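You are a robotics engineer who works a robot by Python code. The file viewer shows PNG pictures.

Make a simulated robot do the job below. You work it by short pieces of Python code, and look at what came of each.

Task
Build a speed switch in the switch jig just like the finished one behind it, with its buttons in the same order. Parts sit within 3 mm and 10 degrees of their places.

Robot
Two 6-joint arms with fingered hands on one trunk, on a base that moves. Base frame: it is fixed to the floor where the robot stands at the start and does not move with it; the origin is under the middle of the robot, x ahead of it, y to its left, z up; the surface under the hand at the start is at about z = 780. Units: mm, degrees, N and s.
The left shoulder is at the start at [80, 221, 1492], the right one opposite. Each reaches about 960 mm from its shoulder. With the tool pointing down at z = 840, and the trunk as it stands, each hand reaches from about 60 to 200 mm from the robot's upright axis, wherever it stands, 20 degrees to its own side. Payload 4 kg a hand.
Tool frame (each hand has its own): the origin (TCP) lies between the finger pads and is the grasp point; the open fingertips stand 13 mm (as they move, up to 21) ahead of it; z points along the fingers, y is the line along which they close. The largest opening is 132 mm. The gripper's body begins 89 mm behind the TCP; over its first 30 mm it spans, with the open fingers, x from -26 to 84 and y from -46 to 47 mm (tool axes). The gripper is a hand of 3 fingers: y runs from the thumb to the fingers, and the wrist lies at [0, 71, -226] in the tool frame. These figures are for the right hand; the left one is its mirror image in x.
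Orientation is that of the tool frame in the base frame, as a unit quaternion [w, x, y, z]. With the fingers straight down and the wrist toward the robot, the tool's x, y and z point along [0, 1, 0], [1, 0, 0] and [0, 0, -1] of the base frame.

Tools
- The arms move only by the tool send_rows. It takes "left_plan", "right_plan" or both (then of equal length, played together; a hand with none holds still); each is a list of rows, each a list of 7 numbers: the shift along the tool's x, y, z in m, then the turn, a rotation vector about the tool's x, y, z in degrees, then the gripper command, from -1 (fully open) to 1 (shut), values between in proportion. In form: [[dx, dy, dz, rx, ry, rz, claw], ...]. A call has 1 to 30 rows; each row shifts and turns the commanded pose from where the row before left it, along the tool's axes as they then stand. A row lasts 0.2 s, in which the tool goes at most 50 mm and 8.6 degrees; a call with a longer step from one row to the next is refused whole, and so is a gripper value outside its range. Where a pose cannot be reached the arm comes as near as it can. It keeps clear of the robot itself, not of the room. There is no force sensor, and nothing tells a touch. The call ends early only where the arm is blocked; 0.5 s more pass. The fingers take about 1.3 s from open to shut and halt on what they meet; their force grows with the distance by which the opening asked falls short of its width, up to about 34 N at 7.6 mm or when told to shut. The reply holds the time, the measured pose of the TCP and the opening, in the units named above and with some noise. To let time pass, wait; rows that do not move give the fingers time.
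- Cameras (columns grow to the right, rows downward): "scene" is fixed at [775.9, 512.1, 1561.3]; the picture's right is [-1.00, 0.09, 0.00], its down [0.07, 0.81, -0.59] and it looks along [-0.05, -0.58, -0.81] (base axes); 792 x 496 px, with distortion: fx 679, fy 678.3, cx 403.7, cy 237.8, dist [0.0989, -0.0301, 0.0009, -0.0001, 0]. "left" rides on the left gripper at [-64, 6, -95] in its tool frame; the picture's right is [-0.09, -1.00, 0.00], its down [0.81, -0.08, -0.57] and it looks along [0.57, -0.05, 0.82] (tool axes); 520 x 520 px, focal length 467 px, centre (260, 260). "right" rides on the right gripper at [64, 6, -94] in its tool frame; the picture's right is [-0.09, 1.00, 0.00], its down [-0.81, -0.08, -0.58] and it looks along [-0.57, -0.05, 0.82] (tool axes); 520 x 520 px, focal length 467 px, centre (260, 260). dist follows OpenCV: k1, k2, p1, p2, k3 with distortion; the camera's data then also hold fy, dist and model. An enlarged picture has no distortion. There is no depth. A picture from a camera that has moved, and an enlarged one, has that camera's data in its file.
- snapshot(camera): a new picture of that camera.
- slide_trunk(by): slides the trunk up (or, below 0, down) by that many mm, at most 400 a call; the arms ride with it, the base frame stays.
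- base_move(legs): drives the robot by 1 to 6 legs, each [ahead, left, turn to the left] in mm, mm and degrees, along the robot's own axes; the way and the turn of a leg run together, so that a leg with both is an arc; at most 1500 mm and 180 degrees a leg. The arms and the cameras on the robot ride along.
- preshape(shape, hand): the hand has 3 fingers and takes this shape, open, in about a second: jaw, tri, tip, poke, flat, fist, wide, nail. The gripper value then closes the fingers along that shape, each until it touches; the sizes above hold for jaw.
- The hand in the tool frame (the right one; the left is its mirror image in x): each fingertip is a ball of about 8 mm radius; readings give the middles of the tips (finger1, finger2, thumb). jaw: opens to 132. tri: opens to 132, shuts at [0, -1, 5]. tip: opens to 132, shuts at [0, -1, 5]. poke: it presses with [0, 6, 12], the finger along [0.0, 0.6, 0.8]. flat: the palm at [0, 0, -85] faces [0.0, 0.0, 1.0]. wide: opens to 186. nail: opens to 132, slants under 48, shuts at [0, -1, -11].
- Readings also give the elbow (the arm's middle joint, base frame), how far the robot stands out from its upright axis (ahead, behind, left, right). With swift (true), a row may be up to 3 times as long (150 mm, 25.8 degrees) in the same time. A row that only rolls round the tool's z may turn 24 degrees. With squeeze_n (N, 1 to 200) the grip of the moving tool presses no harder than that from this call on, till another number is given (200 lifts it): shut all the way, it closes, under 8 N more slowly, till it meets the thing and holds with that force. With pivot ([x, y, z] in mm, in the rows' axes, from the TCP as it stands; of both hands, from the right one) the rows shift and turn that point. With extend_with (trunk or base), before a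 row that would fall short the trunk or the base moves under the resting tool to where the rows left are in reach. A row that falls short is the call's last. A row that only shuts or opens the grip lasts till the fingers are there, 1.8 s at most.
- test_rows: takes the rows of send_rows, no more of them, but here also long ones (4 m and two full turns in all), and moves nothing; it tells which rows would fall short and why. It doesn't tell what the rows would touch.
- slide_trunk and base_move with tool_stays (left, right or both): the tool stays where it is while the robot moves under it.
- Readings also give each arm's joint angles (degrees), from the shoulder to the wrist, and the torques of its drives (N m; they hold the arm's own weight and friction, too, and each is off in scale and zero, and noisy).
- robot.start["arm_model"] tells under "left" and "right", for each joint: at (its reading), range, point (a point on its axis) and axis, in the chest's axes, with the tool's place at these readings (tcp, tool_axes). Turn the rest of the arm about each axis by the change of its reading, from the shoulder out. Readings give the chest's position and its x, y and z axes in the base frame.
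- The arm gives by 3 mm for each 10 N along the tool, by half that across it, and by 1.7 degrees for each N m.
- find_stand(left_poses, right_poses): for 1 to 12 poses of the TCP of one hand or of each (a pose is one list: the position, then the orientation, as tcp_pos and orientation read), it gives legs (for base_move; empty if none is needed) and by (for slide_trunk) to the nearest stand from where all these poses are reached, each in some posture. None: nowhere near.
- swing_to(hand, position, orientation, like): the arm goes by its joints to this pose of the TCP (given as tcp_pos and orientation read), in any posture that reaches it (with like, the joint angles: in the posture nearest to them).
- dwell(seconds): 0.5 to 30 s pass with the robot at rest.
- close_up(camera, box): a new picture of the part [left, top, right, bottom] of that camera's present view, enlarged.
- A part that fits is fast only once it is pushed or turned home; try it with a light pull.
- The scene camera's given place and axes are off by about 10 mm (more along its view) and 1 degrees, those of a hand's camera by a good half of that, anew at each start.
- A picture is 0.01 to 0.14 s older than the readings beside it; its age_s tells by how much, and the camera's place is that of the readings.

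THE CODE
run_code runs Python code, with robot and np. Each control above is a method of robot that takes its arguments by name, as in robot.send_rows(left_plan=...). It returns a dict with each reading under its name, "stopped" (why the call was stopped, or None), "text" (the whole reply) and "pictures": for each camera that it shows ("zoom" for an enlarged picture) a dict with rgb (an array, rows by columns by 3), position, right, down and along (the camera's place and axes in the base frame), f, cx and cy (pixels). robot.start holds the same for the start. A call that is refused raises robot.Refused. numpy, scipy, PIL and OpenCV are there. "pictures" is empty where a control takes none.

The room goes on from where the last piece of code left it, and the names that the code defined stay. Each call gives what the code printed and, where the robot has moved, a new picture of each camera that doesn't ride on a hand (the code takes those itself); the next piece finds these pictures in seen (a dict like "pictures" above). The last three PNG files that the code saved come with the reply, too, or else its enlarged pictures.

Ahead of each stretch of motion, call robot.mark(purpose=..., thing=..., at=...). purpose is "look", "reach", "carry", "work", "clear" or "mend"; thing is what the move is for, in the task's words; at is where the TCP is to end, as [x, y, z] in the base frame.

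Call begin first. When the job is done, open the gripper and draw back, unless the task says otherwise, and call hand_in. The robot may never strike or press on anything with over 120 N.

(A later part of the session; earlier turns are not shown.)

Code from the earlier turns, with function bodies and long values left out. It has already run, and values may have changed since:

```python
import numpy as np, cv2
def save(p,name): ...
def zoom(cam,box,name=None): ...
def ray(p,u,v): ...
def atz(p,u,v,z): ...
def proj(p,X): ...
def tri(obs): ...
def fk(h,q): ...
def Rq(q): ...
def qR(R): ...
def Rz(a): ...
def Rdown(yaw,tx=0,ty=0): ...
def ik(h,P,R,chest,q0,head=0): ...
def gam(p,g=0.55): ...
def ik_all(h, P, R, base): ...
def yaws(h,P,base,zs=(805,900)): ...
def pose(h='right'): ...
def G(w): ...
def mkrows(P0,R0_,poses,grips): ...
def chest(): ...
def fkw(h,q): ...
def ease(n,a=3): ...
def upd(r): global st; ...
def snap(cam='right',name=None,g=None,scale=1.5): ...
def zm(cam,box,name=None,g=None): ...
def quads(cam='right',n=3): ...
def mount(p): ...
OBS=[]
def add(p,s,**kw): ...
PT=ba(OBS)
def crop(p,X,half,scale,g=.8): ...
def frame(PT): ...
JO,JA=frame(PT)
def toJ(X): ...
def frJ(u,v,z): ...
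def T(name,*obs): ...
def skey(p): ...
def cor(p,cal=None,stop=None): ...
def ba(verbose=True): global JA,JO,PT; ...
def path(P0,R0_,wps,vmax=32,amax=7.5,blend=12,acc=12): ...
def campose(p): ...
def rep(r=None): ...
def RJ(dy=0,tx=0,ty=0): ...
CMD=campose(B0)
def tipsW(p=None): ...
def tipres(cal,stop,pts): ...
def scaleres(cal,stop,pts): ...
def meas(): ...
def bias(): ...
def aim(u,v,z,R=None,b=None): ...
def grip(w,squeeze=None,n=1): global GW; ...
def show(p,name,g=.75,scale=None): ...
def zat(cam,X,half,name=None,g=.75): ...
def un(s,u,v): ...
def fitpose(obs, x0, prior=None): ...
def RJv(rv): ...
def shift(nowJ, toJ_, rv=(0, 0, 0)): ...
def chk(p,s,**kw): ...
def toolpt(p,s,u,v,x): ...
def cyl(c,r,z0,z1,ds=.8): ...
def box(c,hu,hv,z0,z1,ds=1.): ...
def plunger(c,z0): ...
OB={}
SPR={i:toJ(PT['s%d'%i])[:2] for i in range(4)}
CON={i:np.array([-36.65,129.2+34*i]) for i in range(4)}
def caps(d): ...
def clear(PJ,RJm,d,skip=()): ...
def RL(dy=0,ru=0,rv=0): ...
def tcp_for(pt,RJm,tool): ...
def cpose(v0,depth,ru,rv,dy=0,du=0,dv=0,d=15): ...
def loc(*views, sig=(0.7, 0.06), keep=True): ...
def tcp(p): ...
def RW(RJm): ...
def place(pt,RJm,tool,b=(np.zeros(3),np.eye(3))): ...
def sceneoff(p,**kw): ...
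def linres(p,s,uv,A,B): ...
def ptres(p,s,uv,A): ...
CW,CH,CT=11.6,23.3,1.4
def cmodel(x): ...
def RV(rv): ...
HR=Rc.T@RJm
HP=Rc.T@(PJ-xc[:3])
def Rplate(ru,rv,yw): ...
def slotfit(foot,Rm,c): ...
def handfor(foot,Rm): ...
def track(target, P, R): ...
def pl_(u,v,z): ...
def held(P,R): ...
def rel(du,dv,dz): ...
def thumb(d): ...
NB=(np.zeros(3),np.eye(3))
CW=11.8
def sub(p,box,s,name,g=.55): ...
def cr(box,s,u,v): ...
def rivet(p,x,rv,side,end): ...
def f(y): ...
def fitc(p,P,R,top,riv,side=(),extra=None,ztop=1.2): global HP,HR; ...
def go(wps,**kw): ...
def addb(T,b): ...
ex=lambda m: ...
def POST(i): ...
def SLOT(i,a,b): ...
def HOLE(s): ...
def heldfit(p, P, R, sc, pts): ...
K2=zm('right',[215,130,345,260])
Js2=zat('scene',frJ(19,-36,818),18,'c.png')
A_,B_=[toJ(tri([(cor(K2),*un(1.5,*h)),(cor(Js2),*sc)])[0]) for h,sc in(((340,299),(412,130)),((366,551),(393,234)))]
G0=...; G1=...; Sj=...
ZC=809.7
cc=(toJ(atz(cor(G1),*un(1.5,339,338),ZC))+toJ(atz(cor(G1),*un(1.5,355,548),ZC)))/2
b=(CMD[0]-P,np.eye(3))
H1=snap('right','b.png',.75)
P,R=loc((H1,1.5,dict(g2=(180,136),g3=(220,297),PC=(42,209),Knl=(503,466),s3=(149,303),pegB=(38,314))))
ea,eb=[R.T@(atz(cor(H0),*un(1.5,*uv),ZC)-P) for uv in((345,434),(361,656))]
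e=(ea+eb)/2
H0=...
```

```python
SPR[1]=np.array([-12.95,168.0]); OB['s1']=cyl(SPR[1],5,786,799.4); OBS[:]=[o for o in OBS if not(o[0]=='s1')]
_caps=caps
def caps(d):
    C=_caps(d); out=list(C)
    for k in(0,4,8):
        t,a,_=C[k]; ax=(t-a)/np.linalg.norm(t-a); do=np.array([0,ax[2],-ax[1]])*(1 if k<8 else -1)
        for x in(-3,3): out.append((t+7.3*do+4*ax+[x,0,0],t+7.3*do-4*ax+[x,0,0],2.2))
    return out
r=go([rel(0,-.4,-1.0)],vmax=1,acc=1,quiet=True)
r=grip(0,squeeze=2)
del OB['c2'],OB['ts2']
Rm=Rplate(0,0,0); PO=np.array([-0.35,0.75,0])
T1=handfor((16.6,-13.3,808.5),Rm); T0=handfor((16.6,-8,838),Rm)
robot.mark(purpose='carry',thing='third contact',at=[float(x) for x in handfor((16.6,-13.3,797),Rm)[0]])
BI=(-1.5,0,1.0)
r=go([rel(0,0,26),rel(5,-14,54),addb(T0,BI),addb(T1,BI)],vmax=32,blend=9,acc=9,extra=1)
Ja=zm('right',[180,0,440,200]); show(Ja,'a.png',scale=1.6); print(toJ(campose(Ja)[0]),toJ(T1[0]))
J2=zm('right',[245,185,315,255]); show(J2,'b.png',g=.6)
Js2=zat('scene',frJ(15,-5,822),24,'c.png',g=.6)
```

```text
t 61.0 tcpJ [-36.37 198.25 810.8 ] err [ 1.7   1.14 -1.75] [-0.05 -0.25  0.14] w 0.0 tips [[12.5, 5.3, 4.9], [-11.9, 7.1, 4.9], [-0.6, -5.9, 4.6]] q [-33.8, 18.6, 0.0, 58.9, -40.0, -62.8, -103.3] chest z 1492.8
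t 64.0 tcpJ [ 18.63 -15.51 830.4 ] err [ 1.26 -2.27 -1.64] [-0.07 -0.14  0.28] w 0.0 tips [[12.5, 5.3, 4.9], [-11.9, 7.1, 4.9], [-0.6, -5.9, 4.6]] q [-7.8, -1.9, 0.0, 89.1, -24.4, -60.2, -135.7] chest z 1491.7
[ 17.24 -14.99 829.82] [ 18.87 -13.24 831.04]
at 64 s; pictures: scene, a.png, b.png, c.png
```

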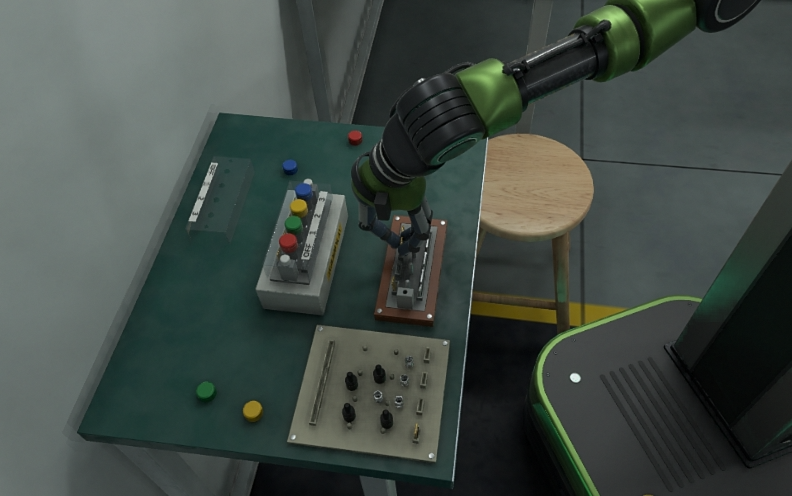

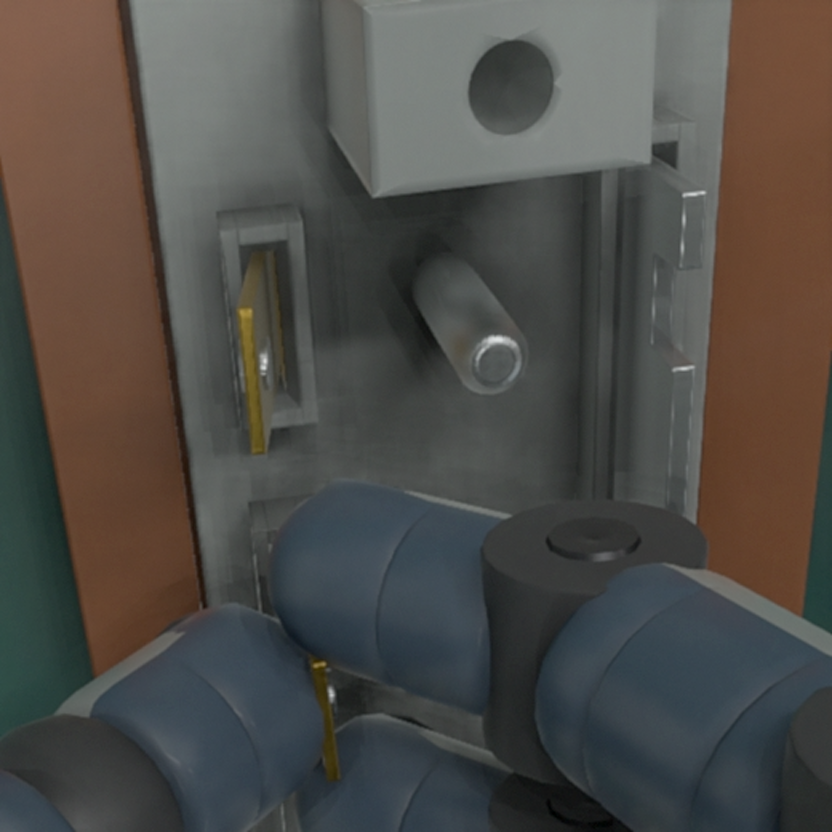

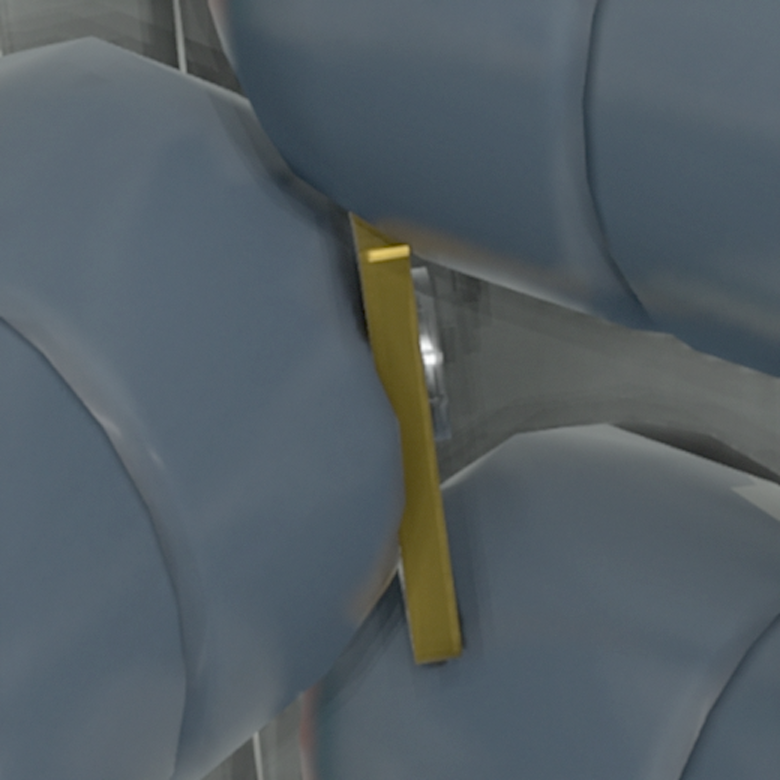

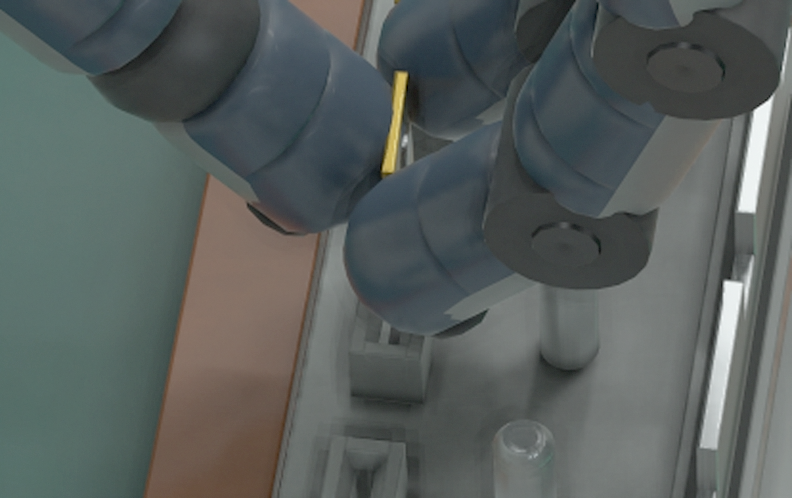

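```python
PA_=0.006
def pl_(u,v,z): return (u+PO[0]+PA_*v,v+PO[1]-PA_*u,z)
PO=np.array([-0.3,0.65,0])
P,R=loc((Ja,1.6,{HOLE(-1):(511,87),POST(0):(495,363),SLOT(0,1,-1):(220,229),SLOT(0,-1,-1):(303,222),SLOT(0,-1,1):(318,421),SLOT(1,1,-1):(251,532),pl_(10,-57,827.7):(375,197)}),keep=False,sig=(.7,.1))
print([toJ(atz(cor(Js2),*uv,804.1)) for uv in((351,360),(427,364),(331,436),(406,441))],SLOT(1,1,1),SLOT(1,-1,1),sceneoff(Js2,p2=(523,438)))
top=[(-1,un(1.5,388,255)),(1,un(1.5,439,660))]; riv=[(-1,-1,un(1.5,426,266)),(-1,1,un(1.5,453,440))]; side=[(1,un(1.5,352,215))]
ex=lambda m: np.r_[ptres(Js2,1,(402,72),m(0,-1,1))/.2,ptres(Js2,1,(389,173),m(0,1,1))/.2]
x=fitc(J2,P,R,top,riv,[],extra=ex,ztop=0.3); x=fitc(J2,P,R,top,riv,side,extra=ex,ztop=0.3)
OB['c0']=box((18.5,42.5),2,6,804,820.5)
for dz in(7,4,2,0):
    Rm=Rplate(0,0,0); foot=np.array([17,-14,797+dz]); print(dz,clear(foot+Rm@HP,Rm@HR,12.5),clear(foot+Rm@HP,Rm@HR,19))
```

```text
loc [ 1.2   0.04 -0.11 -0.01 -0.02  0.  ] res [0.4 0.3 0.1 1.4 0.9 1.1 1. ] tcpJ [ 18.42 -14.68 829.7 ]
[array([ 19.83,  -3.63, 804.1 ]), array([ 12.34,  -4.08, 804.1 ]), array([ 20.42,   5.53, 804.1 ]), array([ 13.06,   5.2 , 804.1 ])] (np.float64(20.2203), np.float64(-4.423299999999999), 804.1) (np.float64(13.120299999999999), np.float64(-4.380699999999999), 804.1) [[-0.16  0.78 -0.  ]]
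contact [ 16.26 -15.1  806.15  -1.04  -0.23   1.76] rel [-0.53 -4.68  2.58] foot tool [ 0.21  0.33 23.65] res [-0.1  0.1  0.2 -0.   0.2 -0.  -0.3 -0.   0.3 -0.3  0.3  0.3 -0.2 -0.4]
contact [ 16.22 -15.09 806.15  -1.01  -0.07   2.09] rel [-0.51 -4.53  2.9 ] foot tool [ 0.19  0.37 23.65] res [-1.3  0.3  0.5  0.1 -0.2  0.  -0.4 -0.   1.1  0.3 -0.3  0.   0.3 -0.2 -0.4]
7 (2.4, 'c1', 0) (3.9, 'c1', 0)
4 (2.2, 'c1', 0) (3.1, 'post1', 0)
2 (2.2, 'c1', 0) (2.4, 'post1', 0)
0 (2.3, 'c1', 0) (1.8, 'post1', 0)
at 64 s; pictures: none, as the robot has not moved
```

```python
def match(p0,uv0,p1,uv1,half=22,srch=40):
    g0=cv2.GaussianBlur(p0['rgb'].astype(np.float32),(0,0),1); g1=cv2.GaussianBlur(p1['rgb'].astype(np.float32),(0,0),1)
    T=cv2.getRectSubPix(g0,(2*half+1,2*half+1),(float(uv0[0]),float(uv0[1]))); n=half+srch
    S=cv2.getRectSubPix(g1,(2*n+1,2*n+1),(float(uv1[0]),float(uv1[1])))
    c=cv2.matchTemplate(S,T,cv2.TM_CCOEFF_NORMED); j,i=np.unravel_index(c.argmax(),c.shape)
    if not(0<i<2*srch and 0<j<2*srch): return None,0
    dx=(c[j,i-1]-c[j,i+1])/(2*(c[j,i-1]-2*c[j,i]+c[j,i+1])); dy=(c[j-1,i]-c[j+1,i])/(2*(c[j-1,i]-2*c[j,i]+c[j+1,i]))
    return (uv1[0]+i+dx-srch,uv1[1]+j+dy-srch),c[j,i]
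def retrack(p0,D,p1,half=18,srch=26):
    out={}
    for n in D:
        X=PT[n] if isinstance(n,str) else frJ(*n); a=proj(cor(p0),X)[0]; b=proj(cor(p1),X)[0]
        if min(*a,*b)<half or max(*a,*b)>520-half: continue
        uv,c=match(p0,a,p1,b,half,srch)
        if c>.8: out[n]=uv
    return out
def rehold(p0,P0,R0_,p1,P1,R1,ms,half=20):
    out=[]
    for m in ms:
        f0,Ra=held(P0,R0_); f1,Rb=held(P1,R1); a=proj(cor(p0),frJ(*(f0+Ra@m)))[0]; b=proj(cor(p1),frJ(*(f1+Rb@m)))[0]
        uv,c=match(p0,a,p1,b,half,28)
        if c>.75: out.append((uv,m))
    return out
def relook(prev,box,sx,sh,ms):
    pa,D,ps,P0,R0_=prev
    na=zm('right',box); D2=retrack(pa,D,na); P,R=loc((na,1,D2),keep=False,sig=(.7,.1))
    ns=zat('scene',sx,sh); pts=rehold(ps,P0,R0_,ns,P,R,ms)
    if pts: P,R=heldfit(na,P,R,ns,pts)
    else: print('no scene match; foot',held(P,R)[0])
    return (na,D,ns,P,R)
D=[HOLE(-1),POST(0),SLOT(0,1,-1),SLOT(0,-1,-1),SLOT(0,-1,1),pl_(10,-57,827.7)]; ms=[np.array([0,-CW/2,CH]),np.array([0,CW/2,CH])]
V0=(Ja,D,Js2,P,R)
Rm=Rplate(0,0,0.3); T1=handfor((16.55,-13.4,805.9),Rm)
r=go([track(T1,P,R)],vmax=1.2,amax=1,acc=1,extra=1)
V1=relook(V0,[180,0,440,200],frJ(15,-5,822),24,ms); P,R=V1[3:]
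foot,Rm_=held(P,R); d=np.array([16.55,-13.2,796.6])-foot; print(d)
if np.abs(d[:2]).max()<1.1:
    r=go([rel(d[0]*.7,d[1]*.7,-1.5),rel(d[0]*.7,d[1]*.7,d[2])],vmax=2.5,acc=2,blend=0,extra=1)
    V2=relook(V1,[180,0,440,200],frJ(15,-5,818),24,ms); show(V2[0],'a.png'); show(V2[2],'c.png',g=.6)
    K2=zm('right',[245,185,315,255]); show(K2,'b.png',g=.6,scale=1)
```

```text
t 64.9 tcpJ [ 20.04 -12.39 829.8 ] err [ 2.31 -0.36 -1.99] [-0.12  0.14  0.15] w 0.0 tips [[12.5, 5.3, 4.9], [-11.9, 7.1, 4.9], [-0.6, -5.9, 4.6]] q [-7.6, -1.5, 0.0, 88.6, -24.4, -60.4, -133.7] chest z 1491.7
loc [-0.54  0.1  -0.01 -0.01  0.02  0.01] res [0.1 0.2 0.4 0.4 0.7 0.6] tcpJ [ 20.04 -12.66 828.8 ]
slide [ 0.37  0.09 -0.02] res [ 0.  -0.  -0.5 -0.1  0.4  0.4 -0.1] foot [ 17.62 -12.37 804.96]
[-1.07 -0.83 -8.36]
t 66.1 tcpJ [ 18.93 -12.04 823.7 ] err [1.94 0.57 0.28] [-0.27 -0.04  0.15] w 0.0 tips [[12.5, 5.3, 4.9], [-12.3, 5.7, 5.1], [-0.6, -5.9, 4.6]] q [-7.7, -1.4, 0.0, 87.4, -24.8, -59.5, -132.9] chest z 1491.7
loc [-0.89  0.14  0.25 -0.    0.03 -0.01] res [0.9 0.5 0.1 0.5 0.2 0.5] tcpJ [ 18.88 -12.28 822.53]
slide [-0.22 -0.12  0.03] res [ 0.5 -0.3  0.1  0.4 -0.2 -0.6  0.1] foot [ 16.71 -12.3  799.18]
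at 66 s; pictures: scene, a.png, c.png, b.png
```

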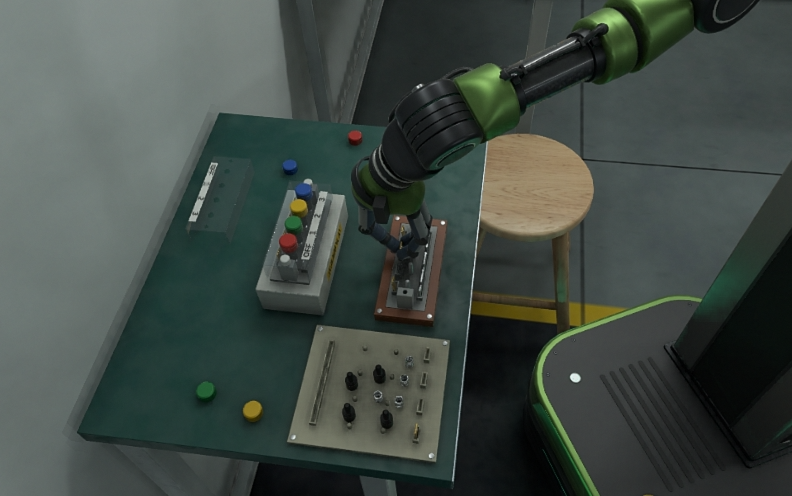

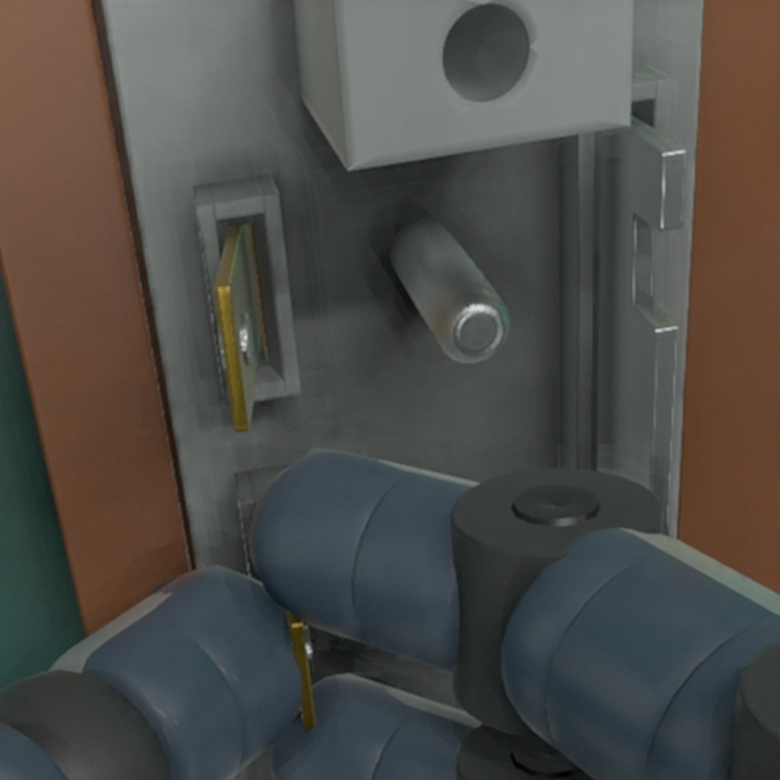

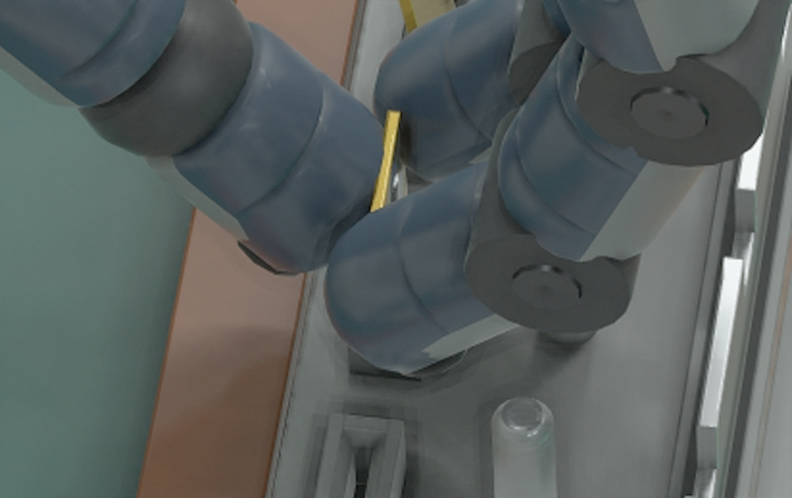

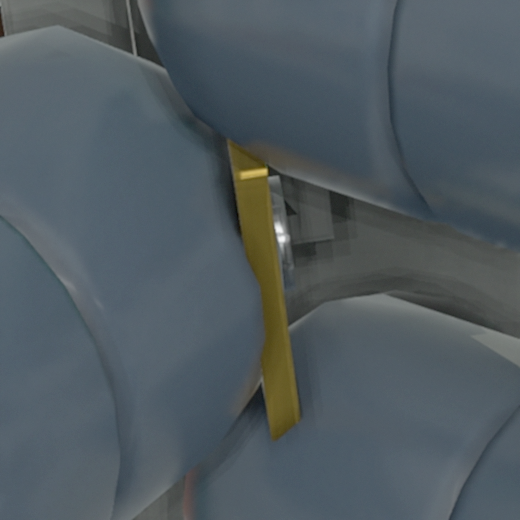

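```python
robot.mark(purpose='clear',thing='third contact',at=[float(x) for x in CMD[0]+[0,0,30]])
r=go([rel(-.5,-.6,-.6)],w=5,wspan=(.3,1),vmax=.4,acc=2,blend=0,extra=2)
K2=zm('right',[215,130,345,260]); show(K2,'b.png',g=.6)
Js2=zat('scene',frJ(17,-12,818),20,'c.png')
```

```text
t 67.9 tcpJ [ 18.51 -12.04 821.5 ] err [ 2.03  1.17 -1.32] [-0.27 -0.04  0.15] w 3.1 tips [[12.2, 10.1, 6.0], [-12.1, 10.6, 4.7], [0.1, -10.6, 5.4]] q [-7.7, -1.4, 0.0, 87.2, -24.8, -59.2, -132.9] chest z 1491.7
at 68 s; pictures: scene, b.png, c.png
```

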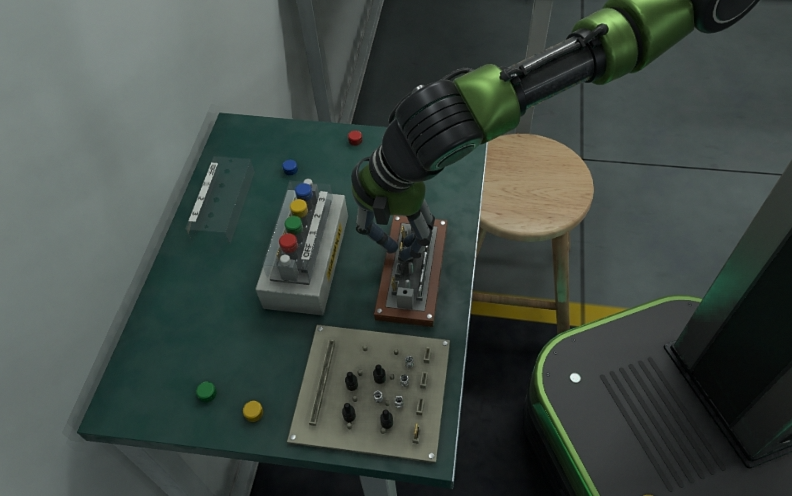

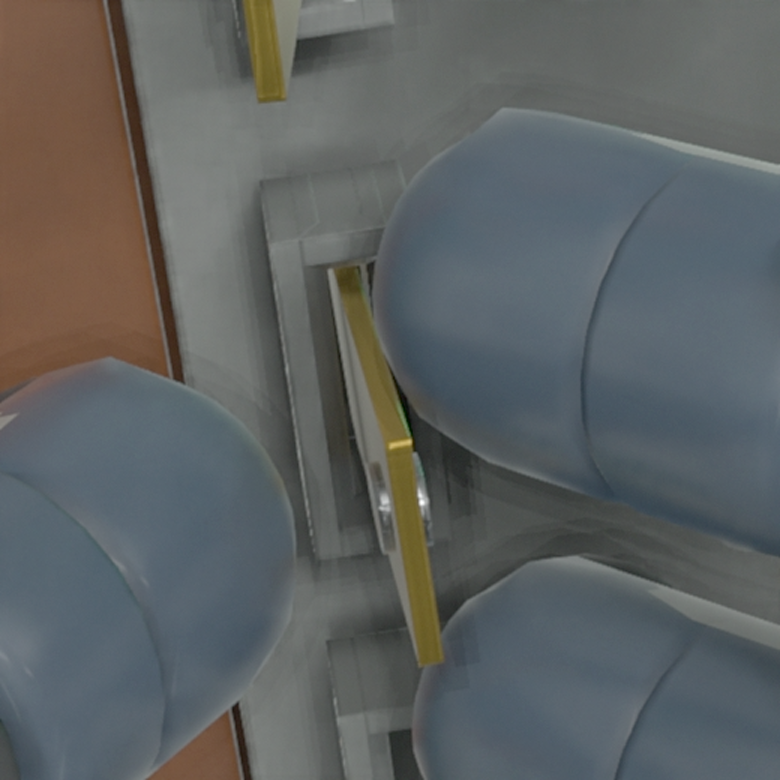

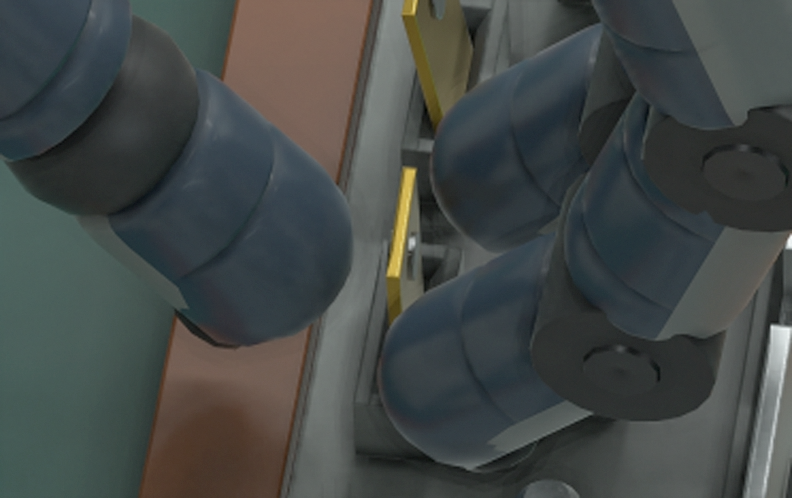

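```python
loc((K2,1.5,{SLOT(1,1,-1):(271,245),SLOT(1,1,1):(316,561),SLOT(0,-1,1):(394,24),SLOT(2,1,-1):(341,715)}),keep=False)
A_,B_=[toJ(tri([(cor(K2),*un(1.5,*h)),(cor(Js2),*sc)])[0]) for h,sc in(((400,444),(409,169)),((431,664),(393,277)))]; print(A_,B_)
if abs(A_[2]-B_[2])<1.2 and A_[2]<821.3:
    OB['c2']=box((17,-14),2,6,804,820.5)
    R_=RL(); print(clear(tcp_for([*CON[3],807],R_,(0,0,4.6)),R_,22,skip=('c3',)))
    robot.mark(purpose='reach',thing='fourth contact',at=[float(x) for x in frJ(-37,231.3,811.6)])
    r=go([rel(0,0,30),aim(-37,205,852,b=NB),aim(-38.3,231.0,825.5,b=NB)],w=5,vmax=36,blend=12,extra=1)
    G0=snap('right','a.png',.75); print(toJ(campose(G0)[0]))
    G1=zm('right',[215,130,345,260]); show(G1,'b.png')
    Sj=zat('scene',frJ(5,0,812),58,'c.png')
```

```text
loc [ 0.75  0.12  0.08  0.   -0.01 -0.01] res [0.5 0.2 0.4 0.7] tcpJ [ 18.82 -12.54 820.64]
[ 16.35 -19.26 820.18] [ 16.12  -7.5  820.28]
(3.7, 'PD', 9)
t 71.3 tcpJ [-37.38 227.43 826.2 ] err [ 0.92 -3.57  0.7 ] [-0.2   0.3  -0.02] w 3.9 tips [[11.7, 10.6, 6.0], [-12.1, 10.6, 4.7], [0.1, -11.8, 4.8]] q [-35.4, 23.4, 0.0, 54.0, -39.8, -64.1, -102.1] chest z 1492.3
[-36.91 229.45 823.93]
at 71 s; pictures: scene, a.png, b.png, c.png
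```

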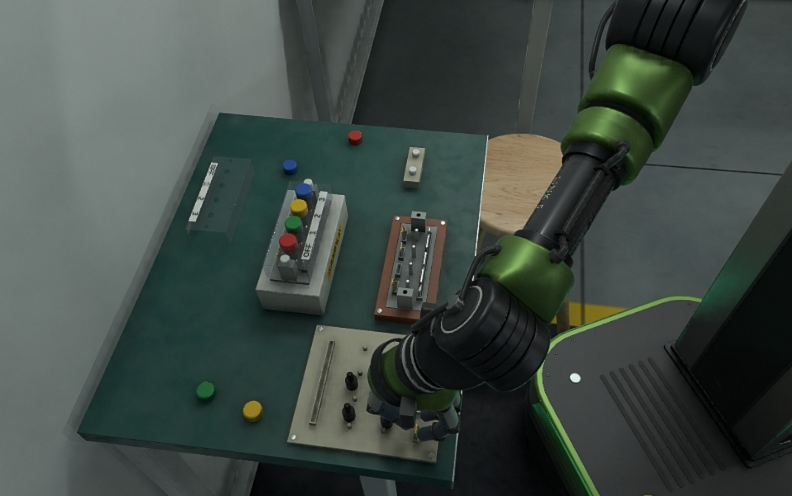

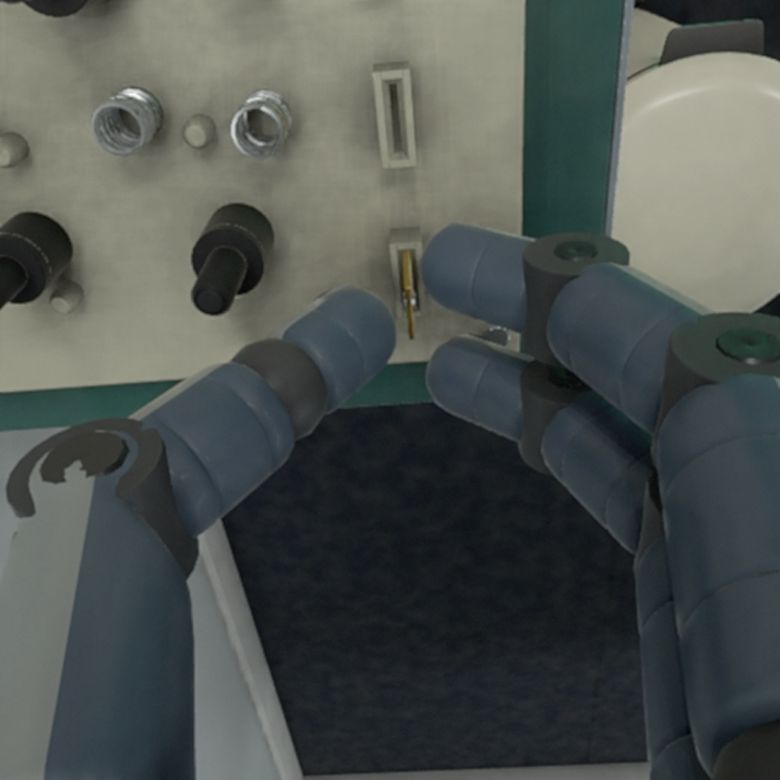

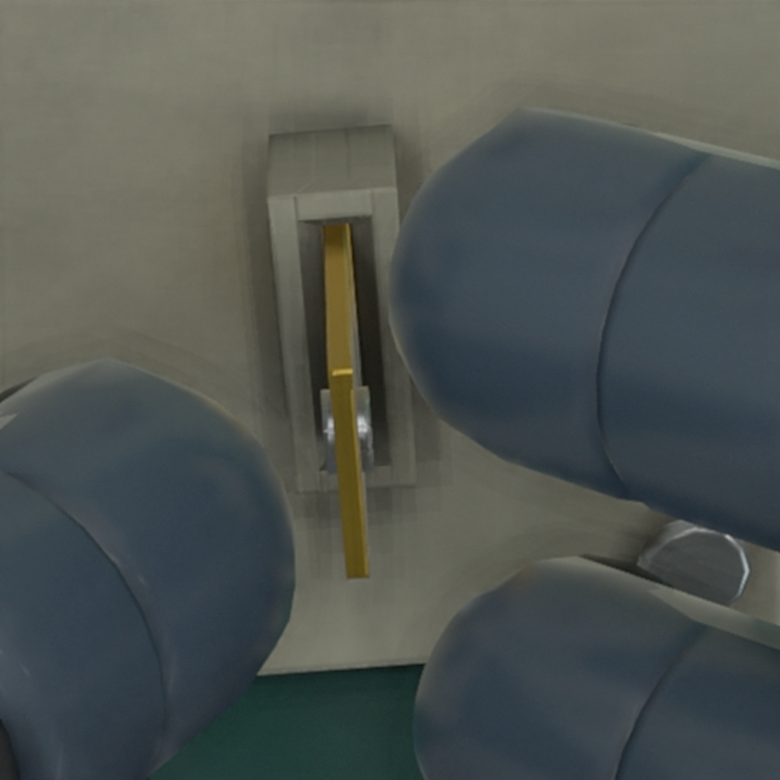

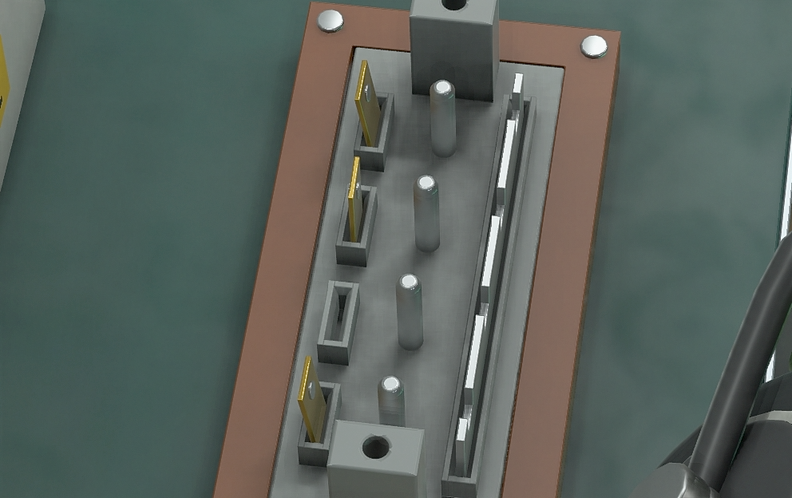

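```python
P,R=loc((G0,1.5,dict(g3=(197,135),s3=(120,128),s2=(258,131),PD=(208,302))),(G1,1.5,dict(Knl=(694,569))))
cc=(toJ(atz(cor(G1),*un(1.5,342,373),ZC))+toJ(atz(cor(G1),*un(1.5,358,577),ZC)))/2; print(cc)
b=(CMD[0]-P,np.eye(3))
r=go([aim(cc[0]+.1,cc[1]-.6,819,b=b),aim(cc[0]+.1,cc[1]-.6,811.3,b=b)],vmax=5,acc=4,blend=2,extra=1)
H0=zm('right',[215,130,345,260]); show(H0,'a.png'); print(toJ(campose(H0)[0]))
H1=snap('right','b.png',.75)
```

```text
loc [-0.09 -0.66  0.86  0.    0.   -0.01] res [0.4 1.4 0.2 3.1 1.5] tcpJ [-36.83 228.8  824.79]
[-36.69 231.28 809.7 ]
t 72.5 tcpJ [-35.98 233.12 810.4 ] err [ 2.08  0.24 -1.61] [-0.2   0.3  -0.02] w 3.9 tips [[11.7, 10.6, 6.0], [-12.1, 10.6, 4.7], [0.1, -11.8, 4.8]] q [-35.6, 25.6, 0.0, 48.2, -41.1, -61.3, -99.2] chest z 1492.3
[-36.   233.98 811.  ]
at 73 s; pictures: scene, a.png, b.png
```

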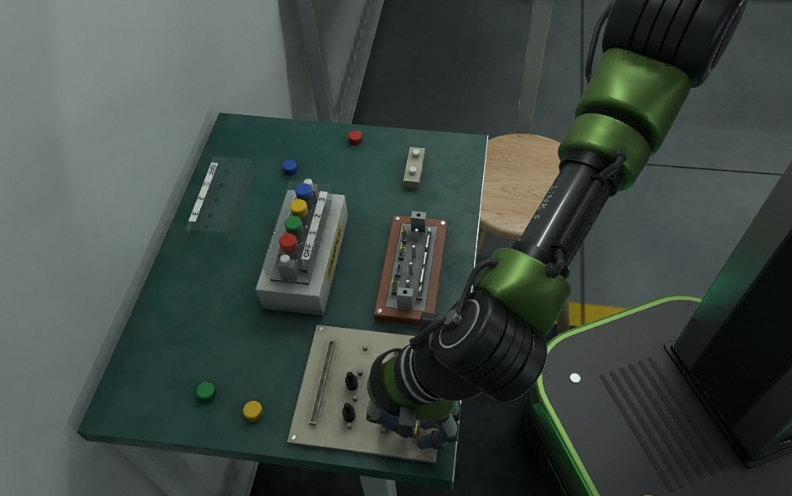

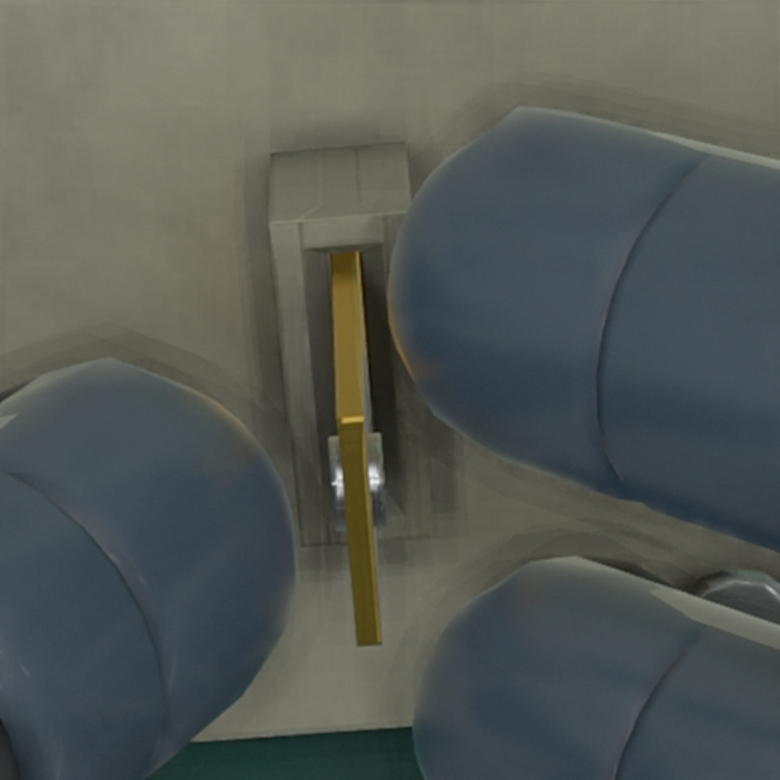

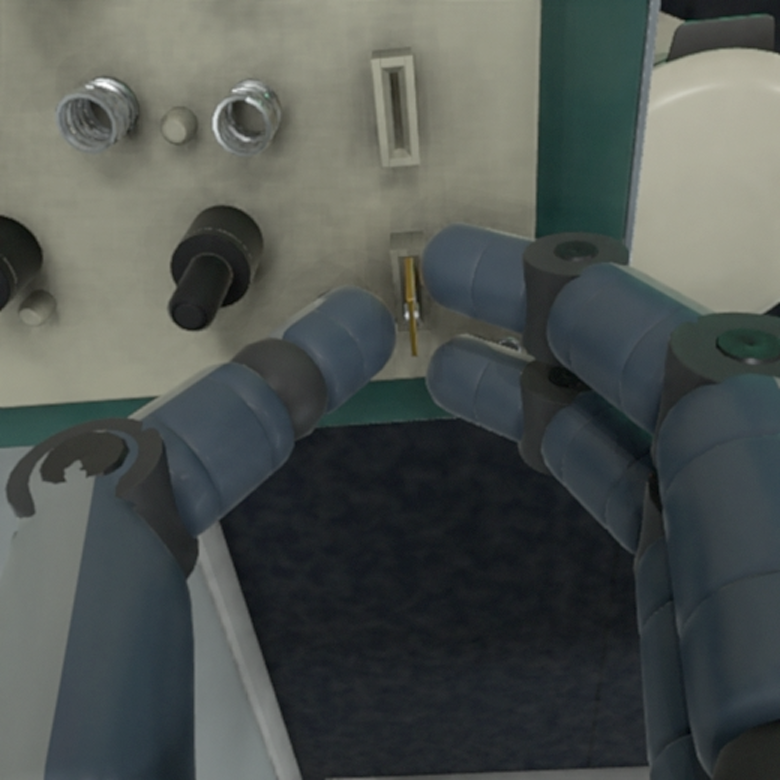

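```python
P,R=loc((H1,1.5,dict(g3=(176,130),s3=(86,123),s2=(241,124),PD=(188,313))))
e=sum(R.T@(atz(cor(H0),*un(1.5,*uv),ZC)-P) for uv in((352,421),(370,645)))/2; print('top in tool',e)
r=go([rel(0,-e[0]*.85,-.2)],vmax=1,acc=1,extra=1)
H2=zm('right',[215,130,345,260]); uv,c=match(H0,un(1.5,352,421),H2,un(1.5,352,440),14,25); dv=(uv[1]-un(1.5,352,421)[1])/ (H2['f']/137*.81); print('moved',dv,c, 'left',e[0]-dv)
if abs(e[0]-dv)<0.85:
    r=grip(0,squeeze=2)
    del OB['c3'],OB['ts3']
    Rm=Rplate(0,0,0); EB=np.array([1.8,0,-1.2])
    T1=handfor((16.9,14.7,808.5),Rm); T0=handfor((16.9,18,838),Rm)
    robot.mark(purpose='carry',thing='fourth contact',at=[float(x) for x in handfor((16.9,14.7,797),Rm)[0]])
    r=go([rel(0,0,26),rel(5,-14,54),addb(T0,-EB),addb(T1,-EB)],vmax=32,blend=9,acc=9,extra=1)
    Ja=zm('right',[180,0,440,200]); show(Ja,'a.png',scale=1.6); print(toJ(campose(Ja)[0]),toJ(T1[0]))
    J2=zm('right',[245,185,315,255]); show(J2,'b.png',g=.6)
    Js2=zat('scene',frJ(15,23,822),24,'c.png',g=.6)
```

```text
loc [-0.64 -0.55  0.12 -0.01  0.   -0.  ] res [0.9 1.7 1.  1.5] tcpJ [-36.49 233.28 811.1 ]
top in tool [1.92 0.46 1.41]
t 73.4 tcpJ [-35.94 231.69 809.7 ] err [ 2.12  0.45 -2.11] [-0.2   0.3  -0.02] w 3.9 tips [[11.7, 10.6, 6.0], [-12.1, 10.6, 4.7], [0.1, -11.8, 4.8]] q [-35.5, 25.3, 0.0, 48.4, -41.1, -61.3, -99.2] chest z 1492.3
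moved 2.579452856370231 0.9776889 left -0.6565878421170535
t 74.7 tcpJ [-35.77 231.42 809.5 ] err [ 2.29  0.18 -2.31] [-0.2   0.3  -0.02] w 0.0 tips [[12.2, 6.3, 4.1], [-12.6, 7.2, 5.3], [0.2, -7.5, 4.7]] q [-35.5, 25.3, 0.0, 48.4, -41.1, -61.2, -99.2] chest z 1492.3
t 77.8 tcpJ [ 20.86  13.94 831.9 ] err [ 3.52 -0.67 -1.35] [-0.08  0.1   0.02] w 0.0 tips [[12.2, 6.3, 4.1], [-12.6, 7.2, 5.3], [0.2, -7.5, 4.7]] q [-11.0, 0.9, 0.0, 86.5, -26.1, -62.1, -130.1] chest z 1491.2
[ 18.92  14.9  832.87] [ 19.14  14.61 832.05]
at 78 s; pictures: scene, a.png, b.png, c.png
```

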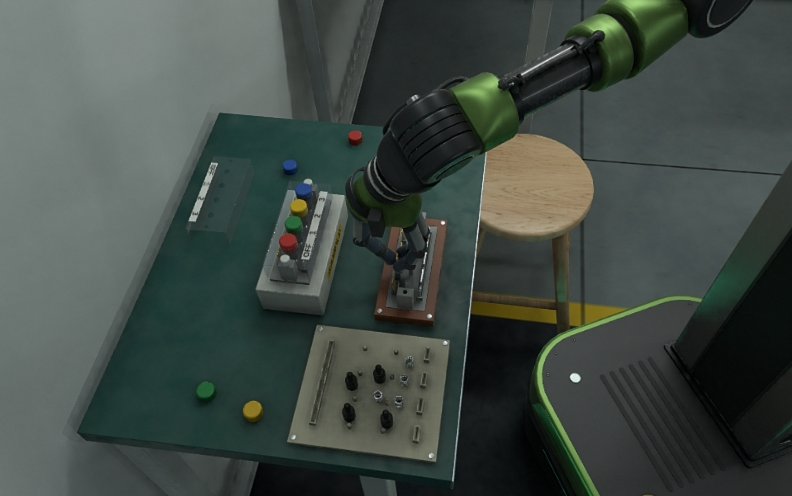

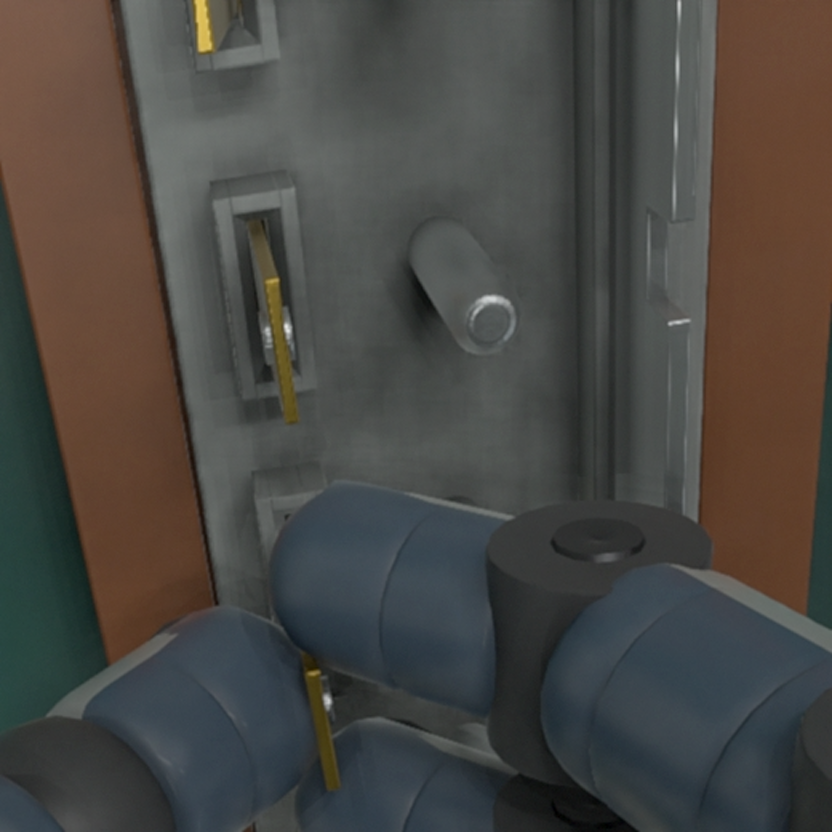

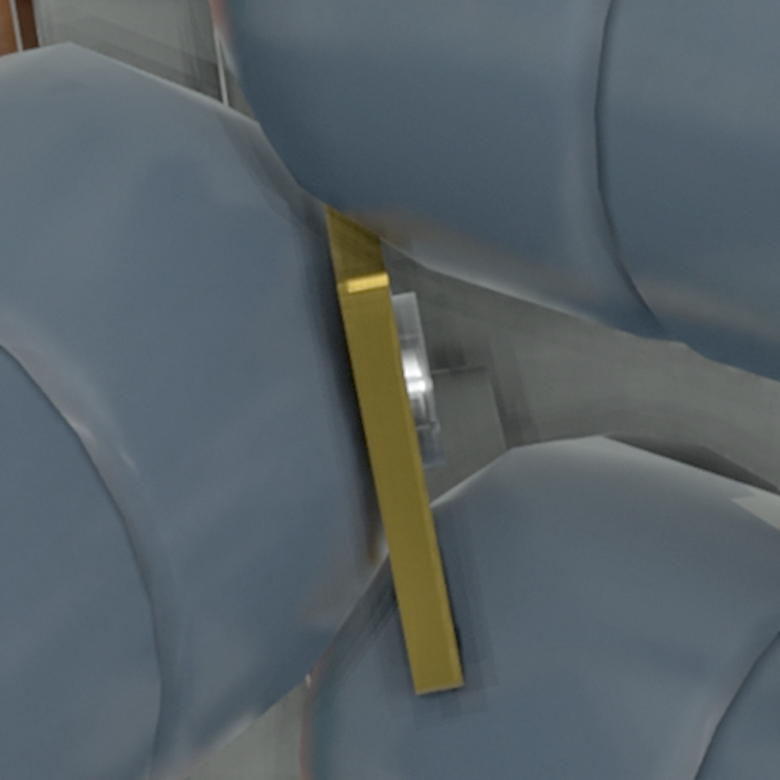

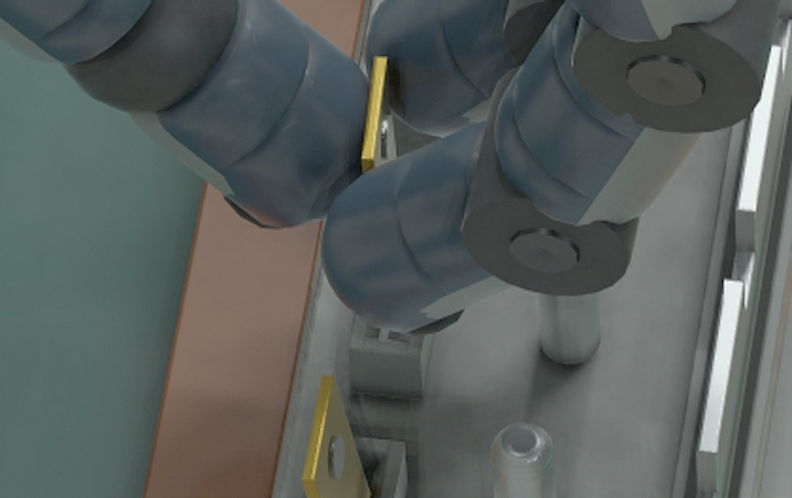

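```python
Dm={POST(1):(491,321),SLOT(1,1,-1):(211,198),SLOT(1,-1,-1):(294,187),SLOT(1,-1,1):(317,389),SLOT(1,1,1):(242,399),SLOT(0,1,1):(197,72),SLOT(0,-1,1):(281,60),SLOT(2,1,-1):(256,502)}
P,R=loc((Ja,1.6,Dm),keep=False,sig=(.7,.1))
print([toJ(atz(cor(Js2),*uv,804.1)) for uv in((350,351),(424,355))],np.array(SLOT(2,1,1)),np.array(SLOT(2,-1,1)),sceneoff(Js2,p3=(521,441)))
top=[(-1,un(1.5,365,285)),(1,un(1.5,440,690))]; riv=[(-1,-1,un(1.5,415,292)),(-1,1,un(1.5,446,463))]; side=[(1,un(1.5,327,210)),(-1,un(1.5,381,240))]
ex=lambda m: np.r_[ptres(Js2,1,(380,58),m(0,-1,1))/.2,ptres(Js2,1,(368,160),m(0,1,1))/.2]
x=fitc(J2,P,R,top,riv,side,extra=ex,ztop=0.0)
ms=[np.array([0,-CW/2,CH]),np.array([0,CW/2,CH])]
V0=(Ja,list(Dm),Js2,P,R)
tgt=np.array(pl_(17,14,806)); Rm=Rplate(0,-1,1.0)
for dz in(0,-4,-8): print(clear(np.array([17,14,806+dz])+Rm@HP,Rm@HR,13),clear(np.array([17,14,806+dz])+Rm@HP,Rm@HR,20))
def tr2(T,P,R,k=0.5):
    e=Rz(-JA)@(P-CMD[0]); e=k*EB+(1-k)*e
    return (T[0]-Rz(JA)@e, CMD[1]@R.T@T[1])
print('err now',Rz(-JA)@(P-CMD[0]))
r=go([tr2(handfor(tgt,Rm),P,R)],vmax=1.5,amax=1.5,acc=1.5,extra=1)
V1=relook(V0,[180,0,440,200],frJ(15,23,822),24,ms); P,R=V1[3:]
foot,Rm_=held(P,R); d=np.array(pl_(17,14,797.2))-foot; print(d)
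if np.abs(d[:2]).max()<1.1:
    r=go([rel(d[0]*.8,d[1]*.8,-1.5),rel(d[0]*.8,d[1]*.8,d[2])],vmax=2.5,acc=2,blend=0,extra=1)
    V2=relook(V1,[180,0,440,200],frJ(15,23,818),24,ms); show(V2[2],'c.png',g=.6)
    K2=zm('right',[245,185,315,255]); show(K2,'b.png',g=.6,scale=1)
```

```text
loc [ 0.67 -0.01 -0.31 -0.01 -0.01 -0.  ] res [0.9 1.2 0.8 0.1 0.6 0.7 0.4 1.4] tcpJ [ 19.6   15.03 832.54]
[array([ 20.11,  23.73, 804.1 ]), array([ 12.84,  23.29, 804.1 ])] [ 20.39  23.58 804.1 ] [ 13.29  23.62 804.1 ] [[0.04 0.72 0.  ]]
contact [ 17.68  15.11 810.37   0.15   0.18   2.39] rel [-0.38 -4.21  5.11] foot tool [ 0.14  0.21 22.25] res [ 0.2 -0.1 -0.3 -0.4 -0.4  0.   0.5  0.6  0.6 -0.8 -2.5 -0.2  0.9  0.8  0.2  0.2]
(2.4, 'c0', 4) (3.4, 'post2', 11)
(2.0, 'c0', 4) (2.0, 'post2', 0)
(2.0, 'c0', 4) (0.8, 'post2', 0)
err now [ 2.26  0.42 -0.71]
t 79.4 tcpJ [ 17.75  14.01 828.4 ] err [ 1.54 -0.26 -0.76] [ 0.03  0.23 -0.05] w 0.0 tips [[11.7, 7.3, 5.3], [-12.6, 7.2, 5.3], [0.2, -7.5, 4.7]] q [-11.7, 0.6, 0.0, 85.9, -28.1, -61.7, -127.0] chest z 1491.2
loc [-0.37  0.42 -0.42  0.02  0.02 -0.01] res [0.6 0.5 0.6 0.6 3.9 0.4 0.4] tcpJ [ 18.22  14.54 828.64]
slide [ 0.69  0.27 -0.07] res [-1.  -0.6 -0.4  0.3  0.7  1.4 -0.3] foot [ 16.38  15.06 805.86]
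[ 0.41 -0.51 -8.66]
t 80.8 tcpJ [ 17.55  13.14 819.  ] err [ 1.01 -0.72 -1.49] [ 0.03  0.23 -0.05] w 0.0 tips [[11.7, 7.3, 5.3], [-12.6, 7.2, 5.3], [0.2, -7.5, 4.7]] q [-11.6, 0.7, 0.0, 84.4, -28.5, -60.4, -126.3] chest z 1491.2
loc [ 0.24  0.69  0.57  0.03 -0.   -0.01] res [0.5 0.3 0.1 0.8 0.3 1.  0.1] tcpJ [ 17.81  13.61 820.06]
slide [ 0.61  0.15 -0.03] res [-0.5 -0.2 -0.2 -0.   0.6  0.8 -0.2] foot [ 16.1   14.12 797.36]
at 81 s; pictures: scene, c.png, b.png
```

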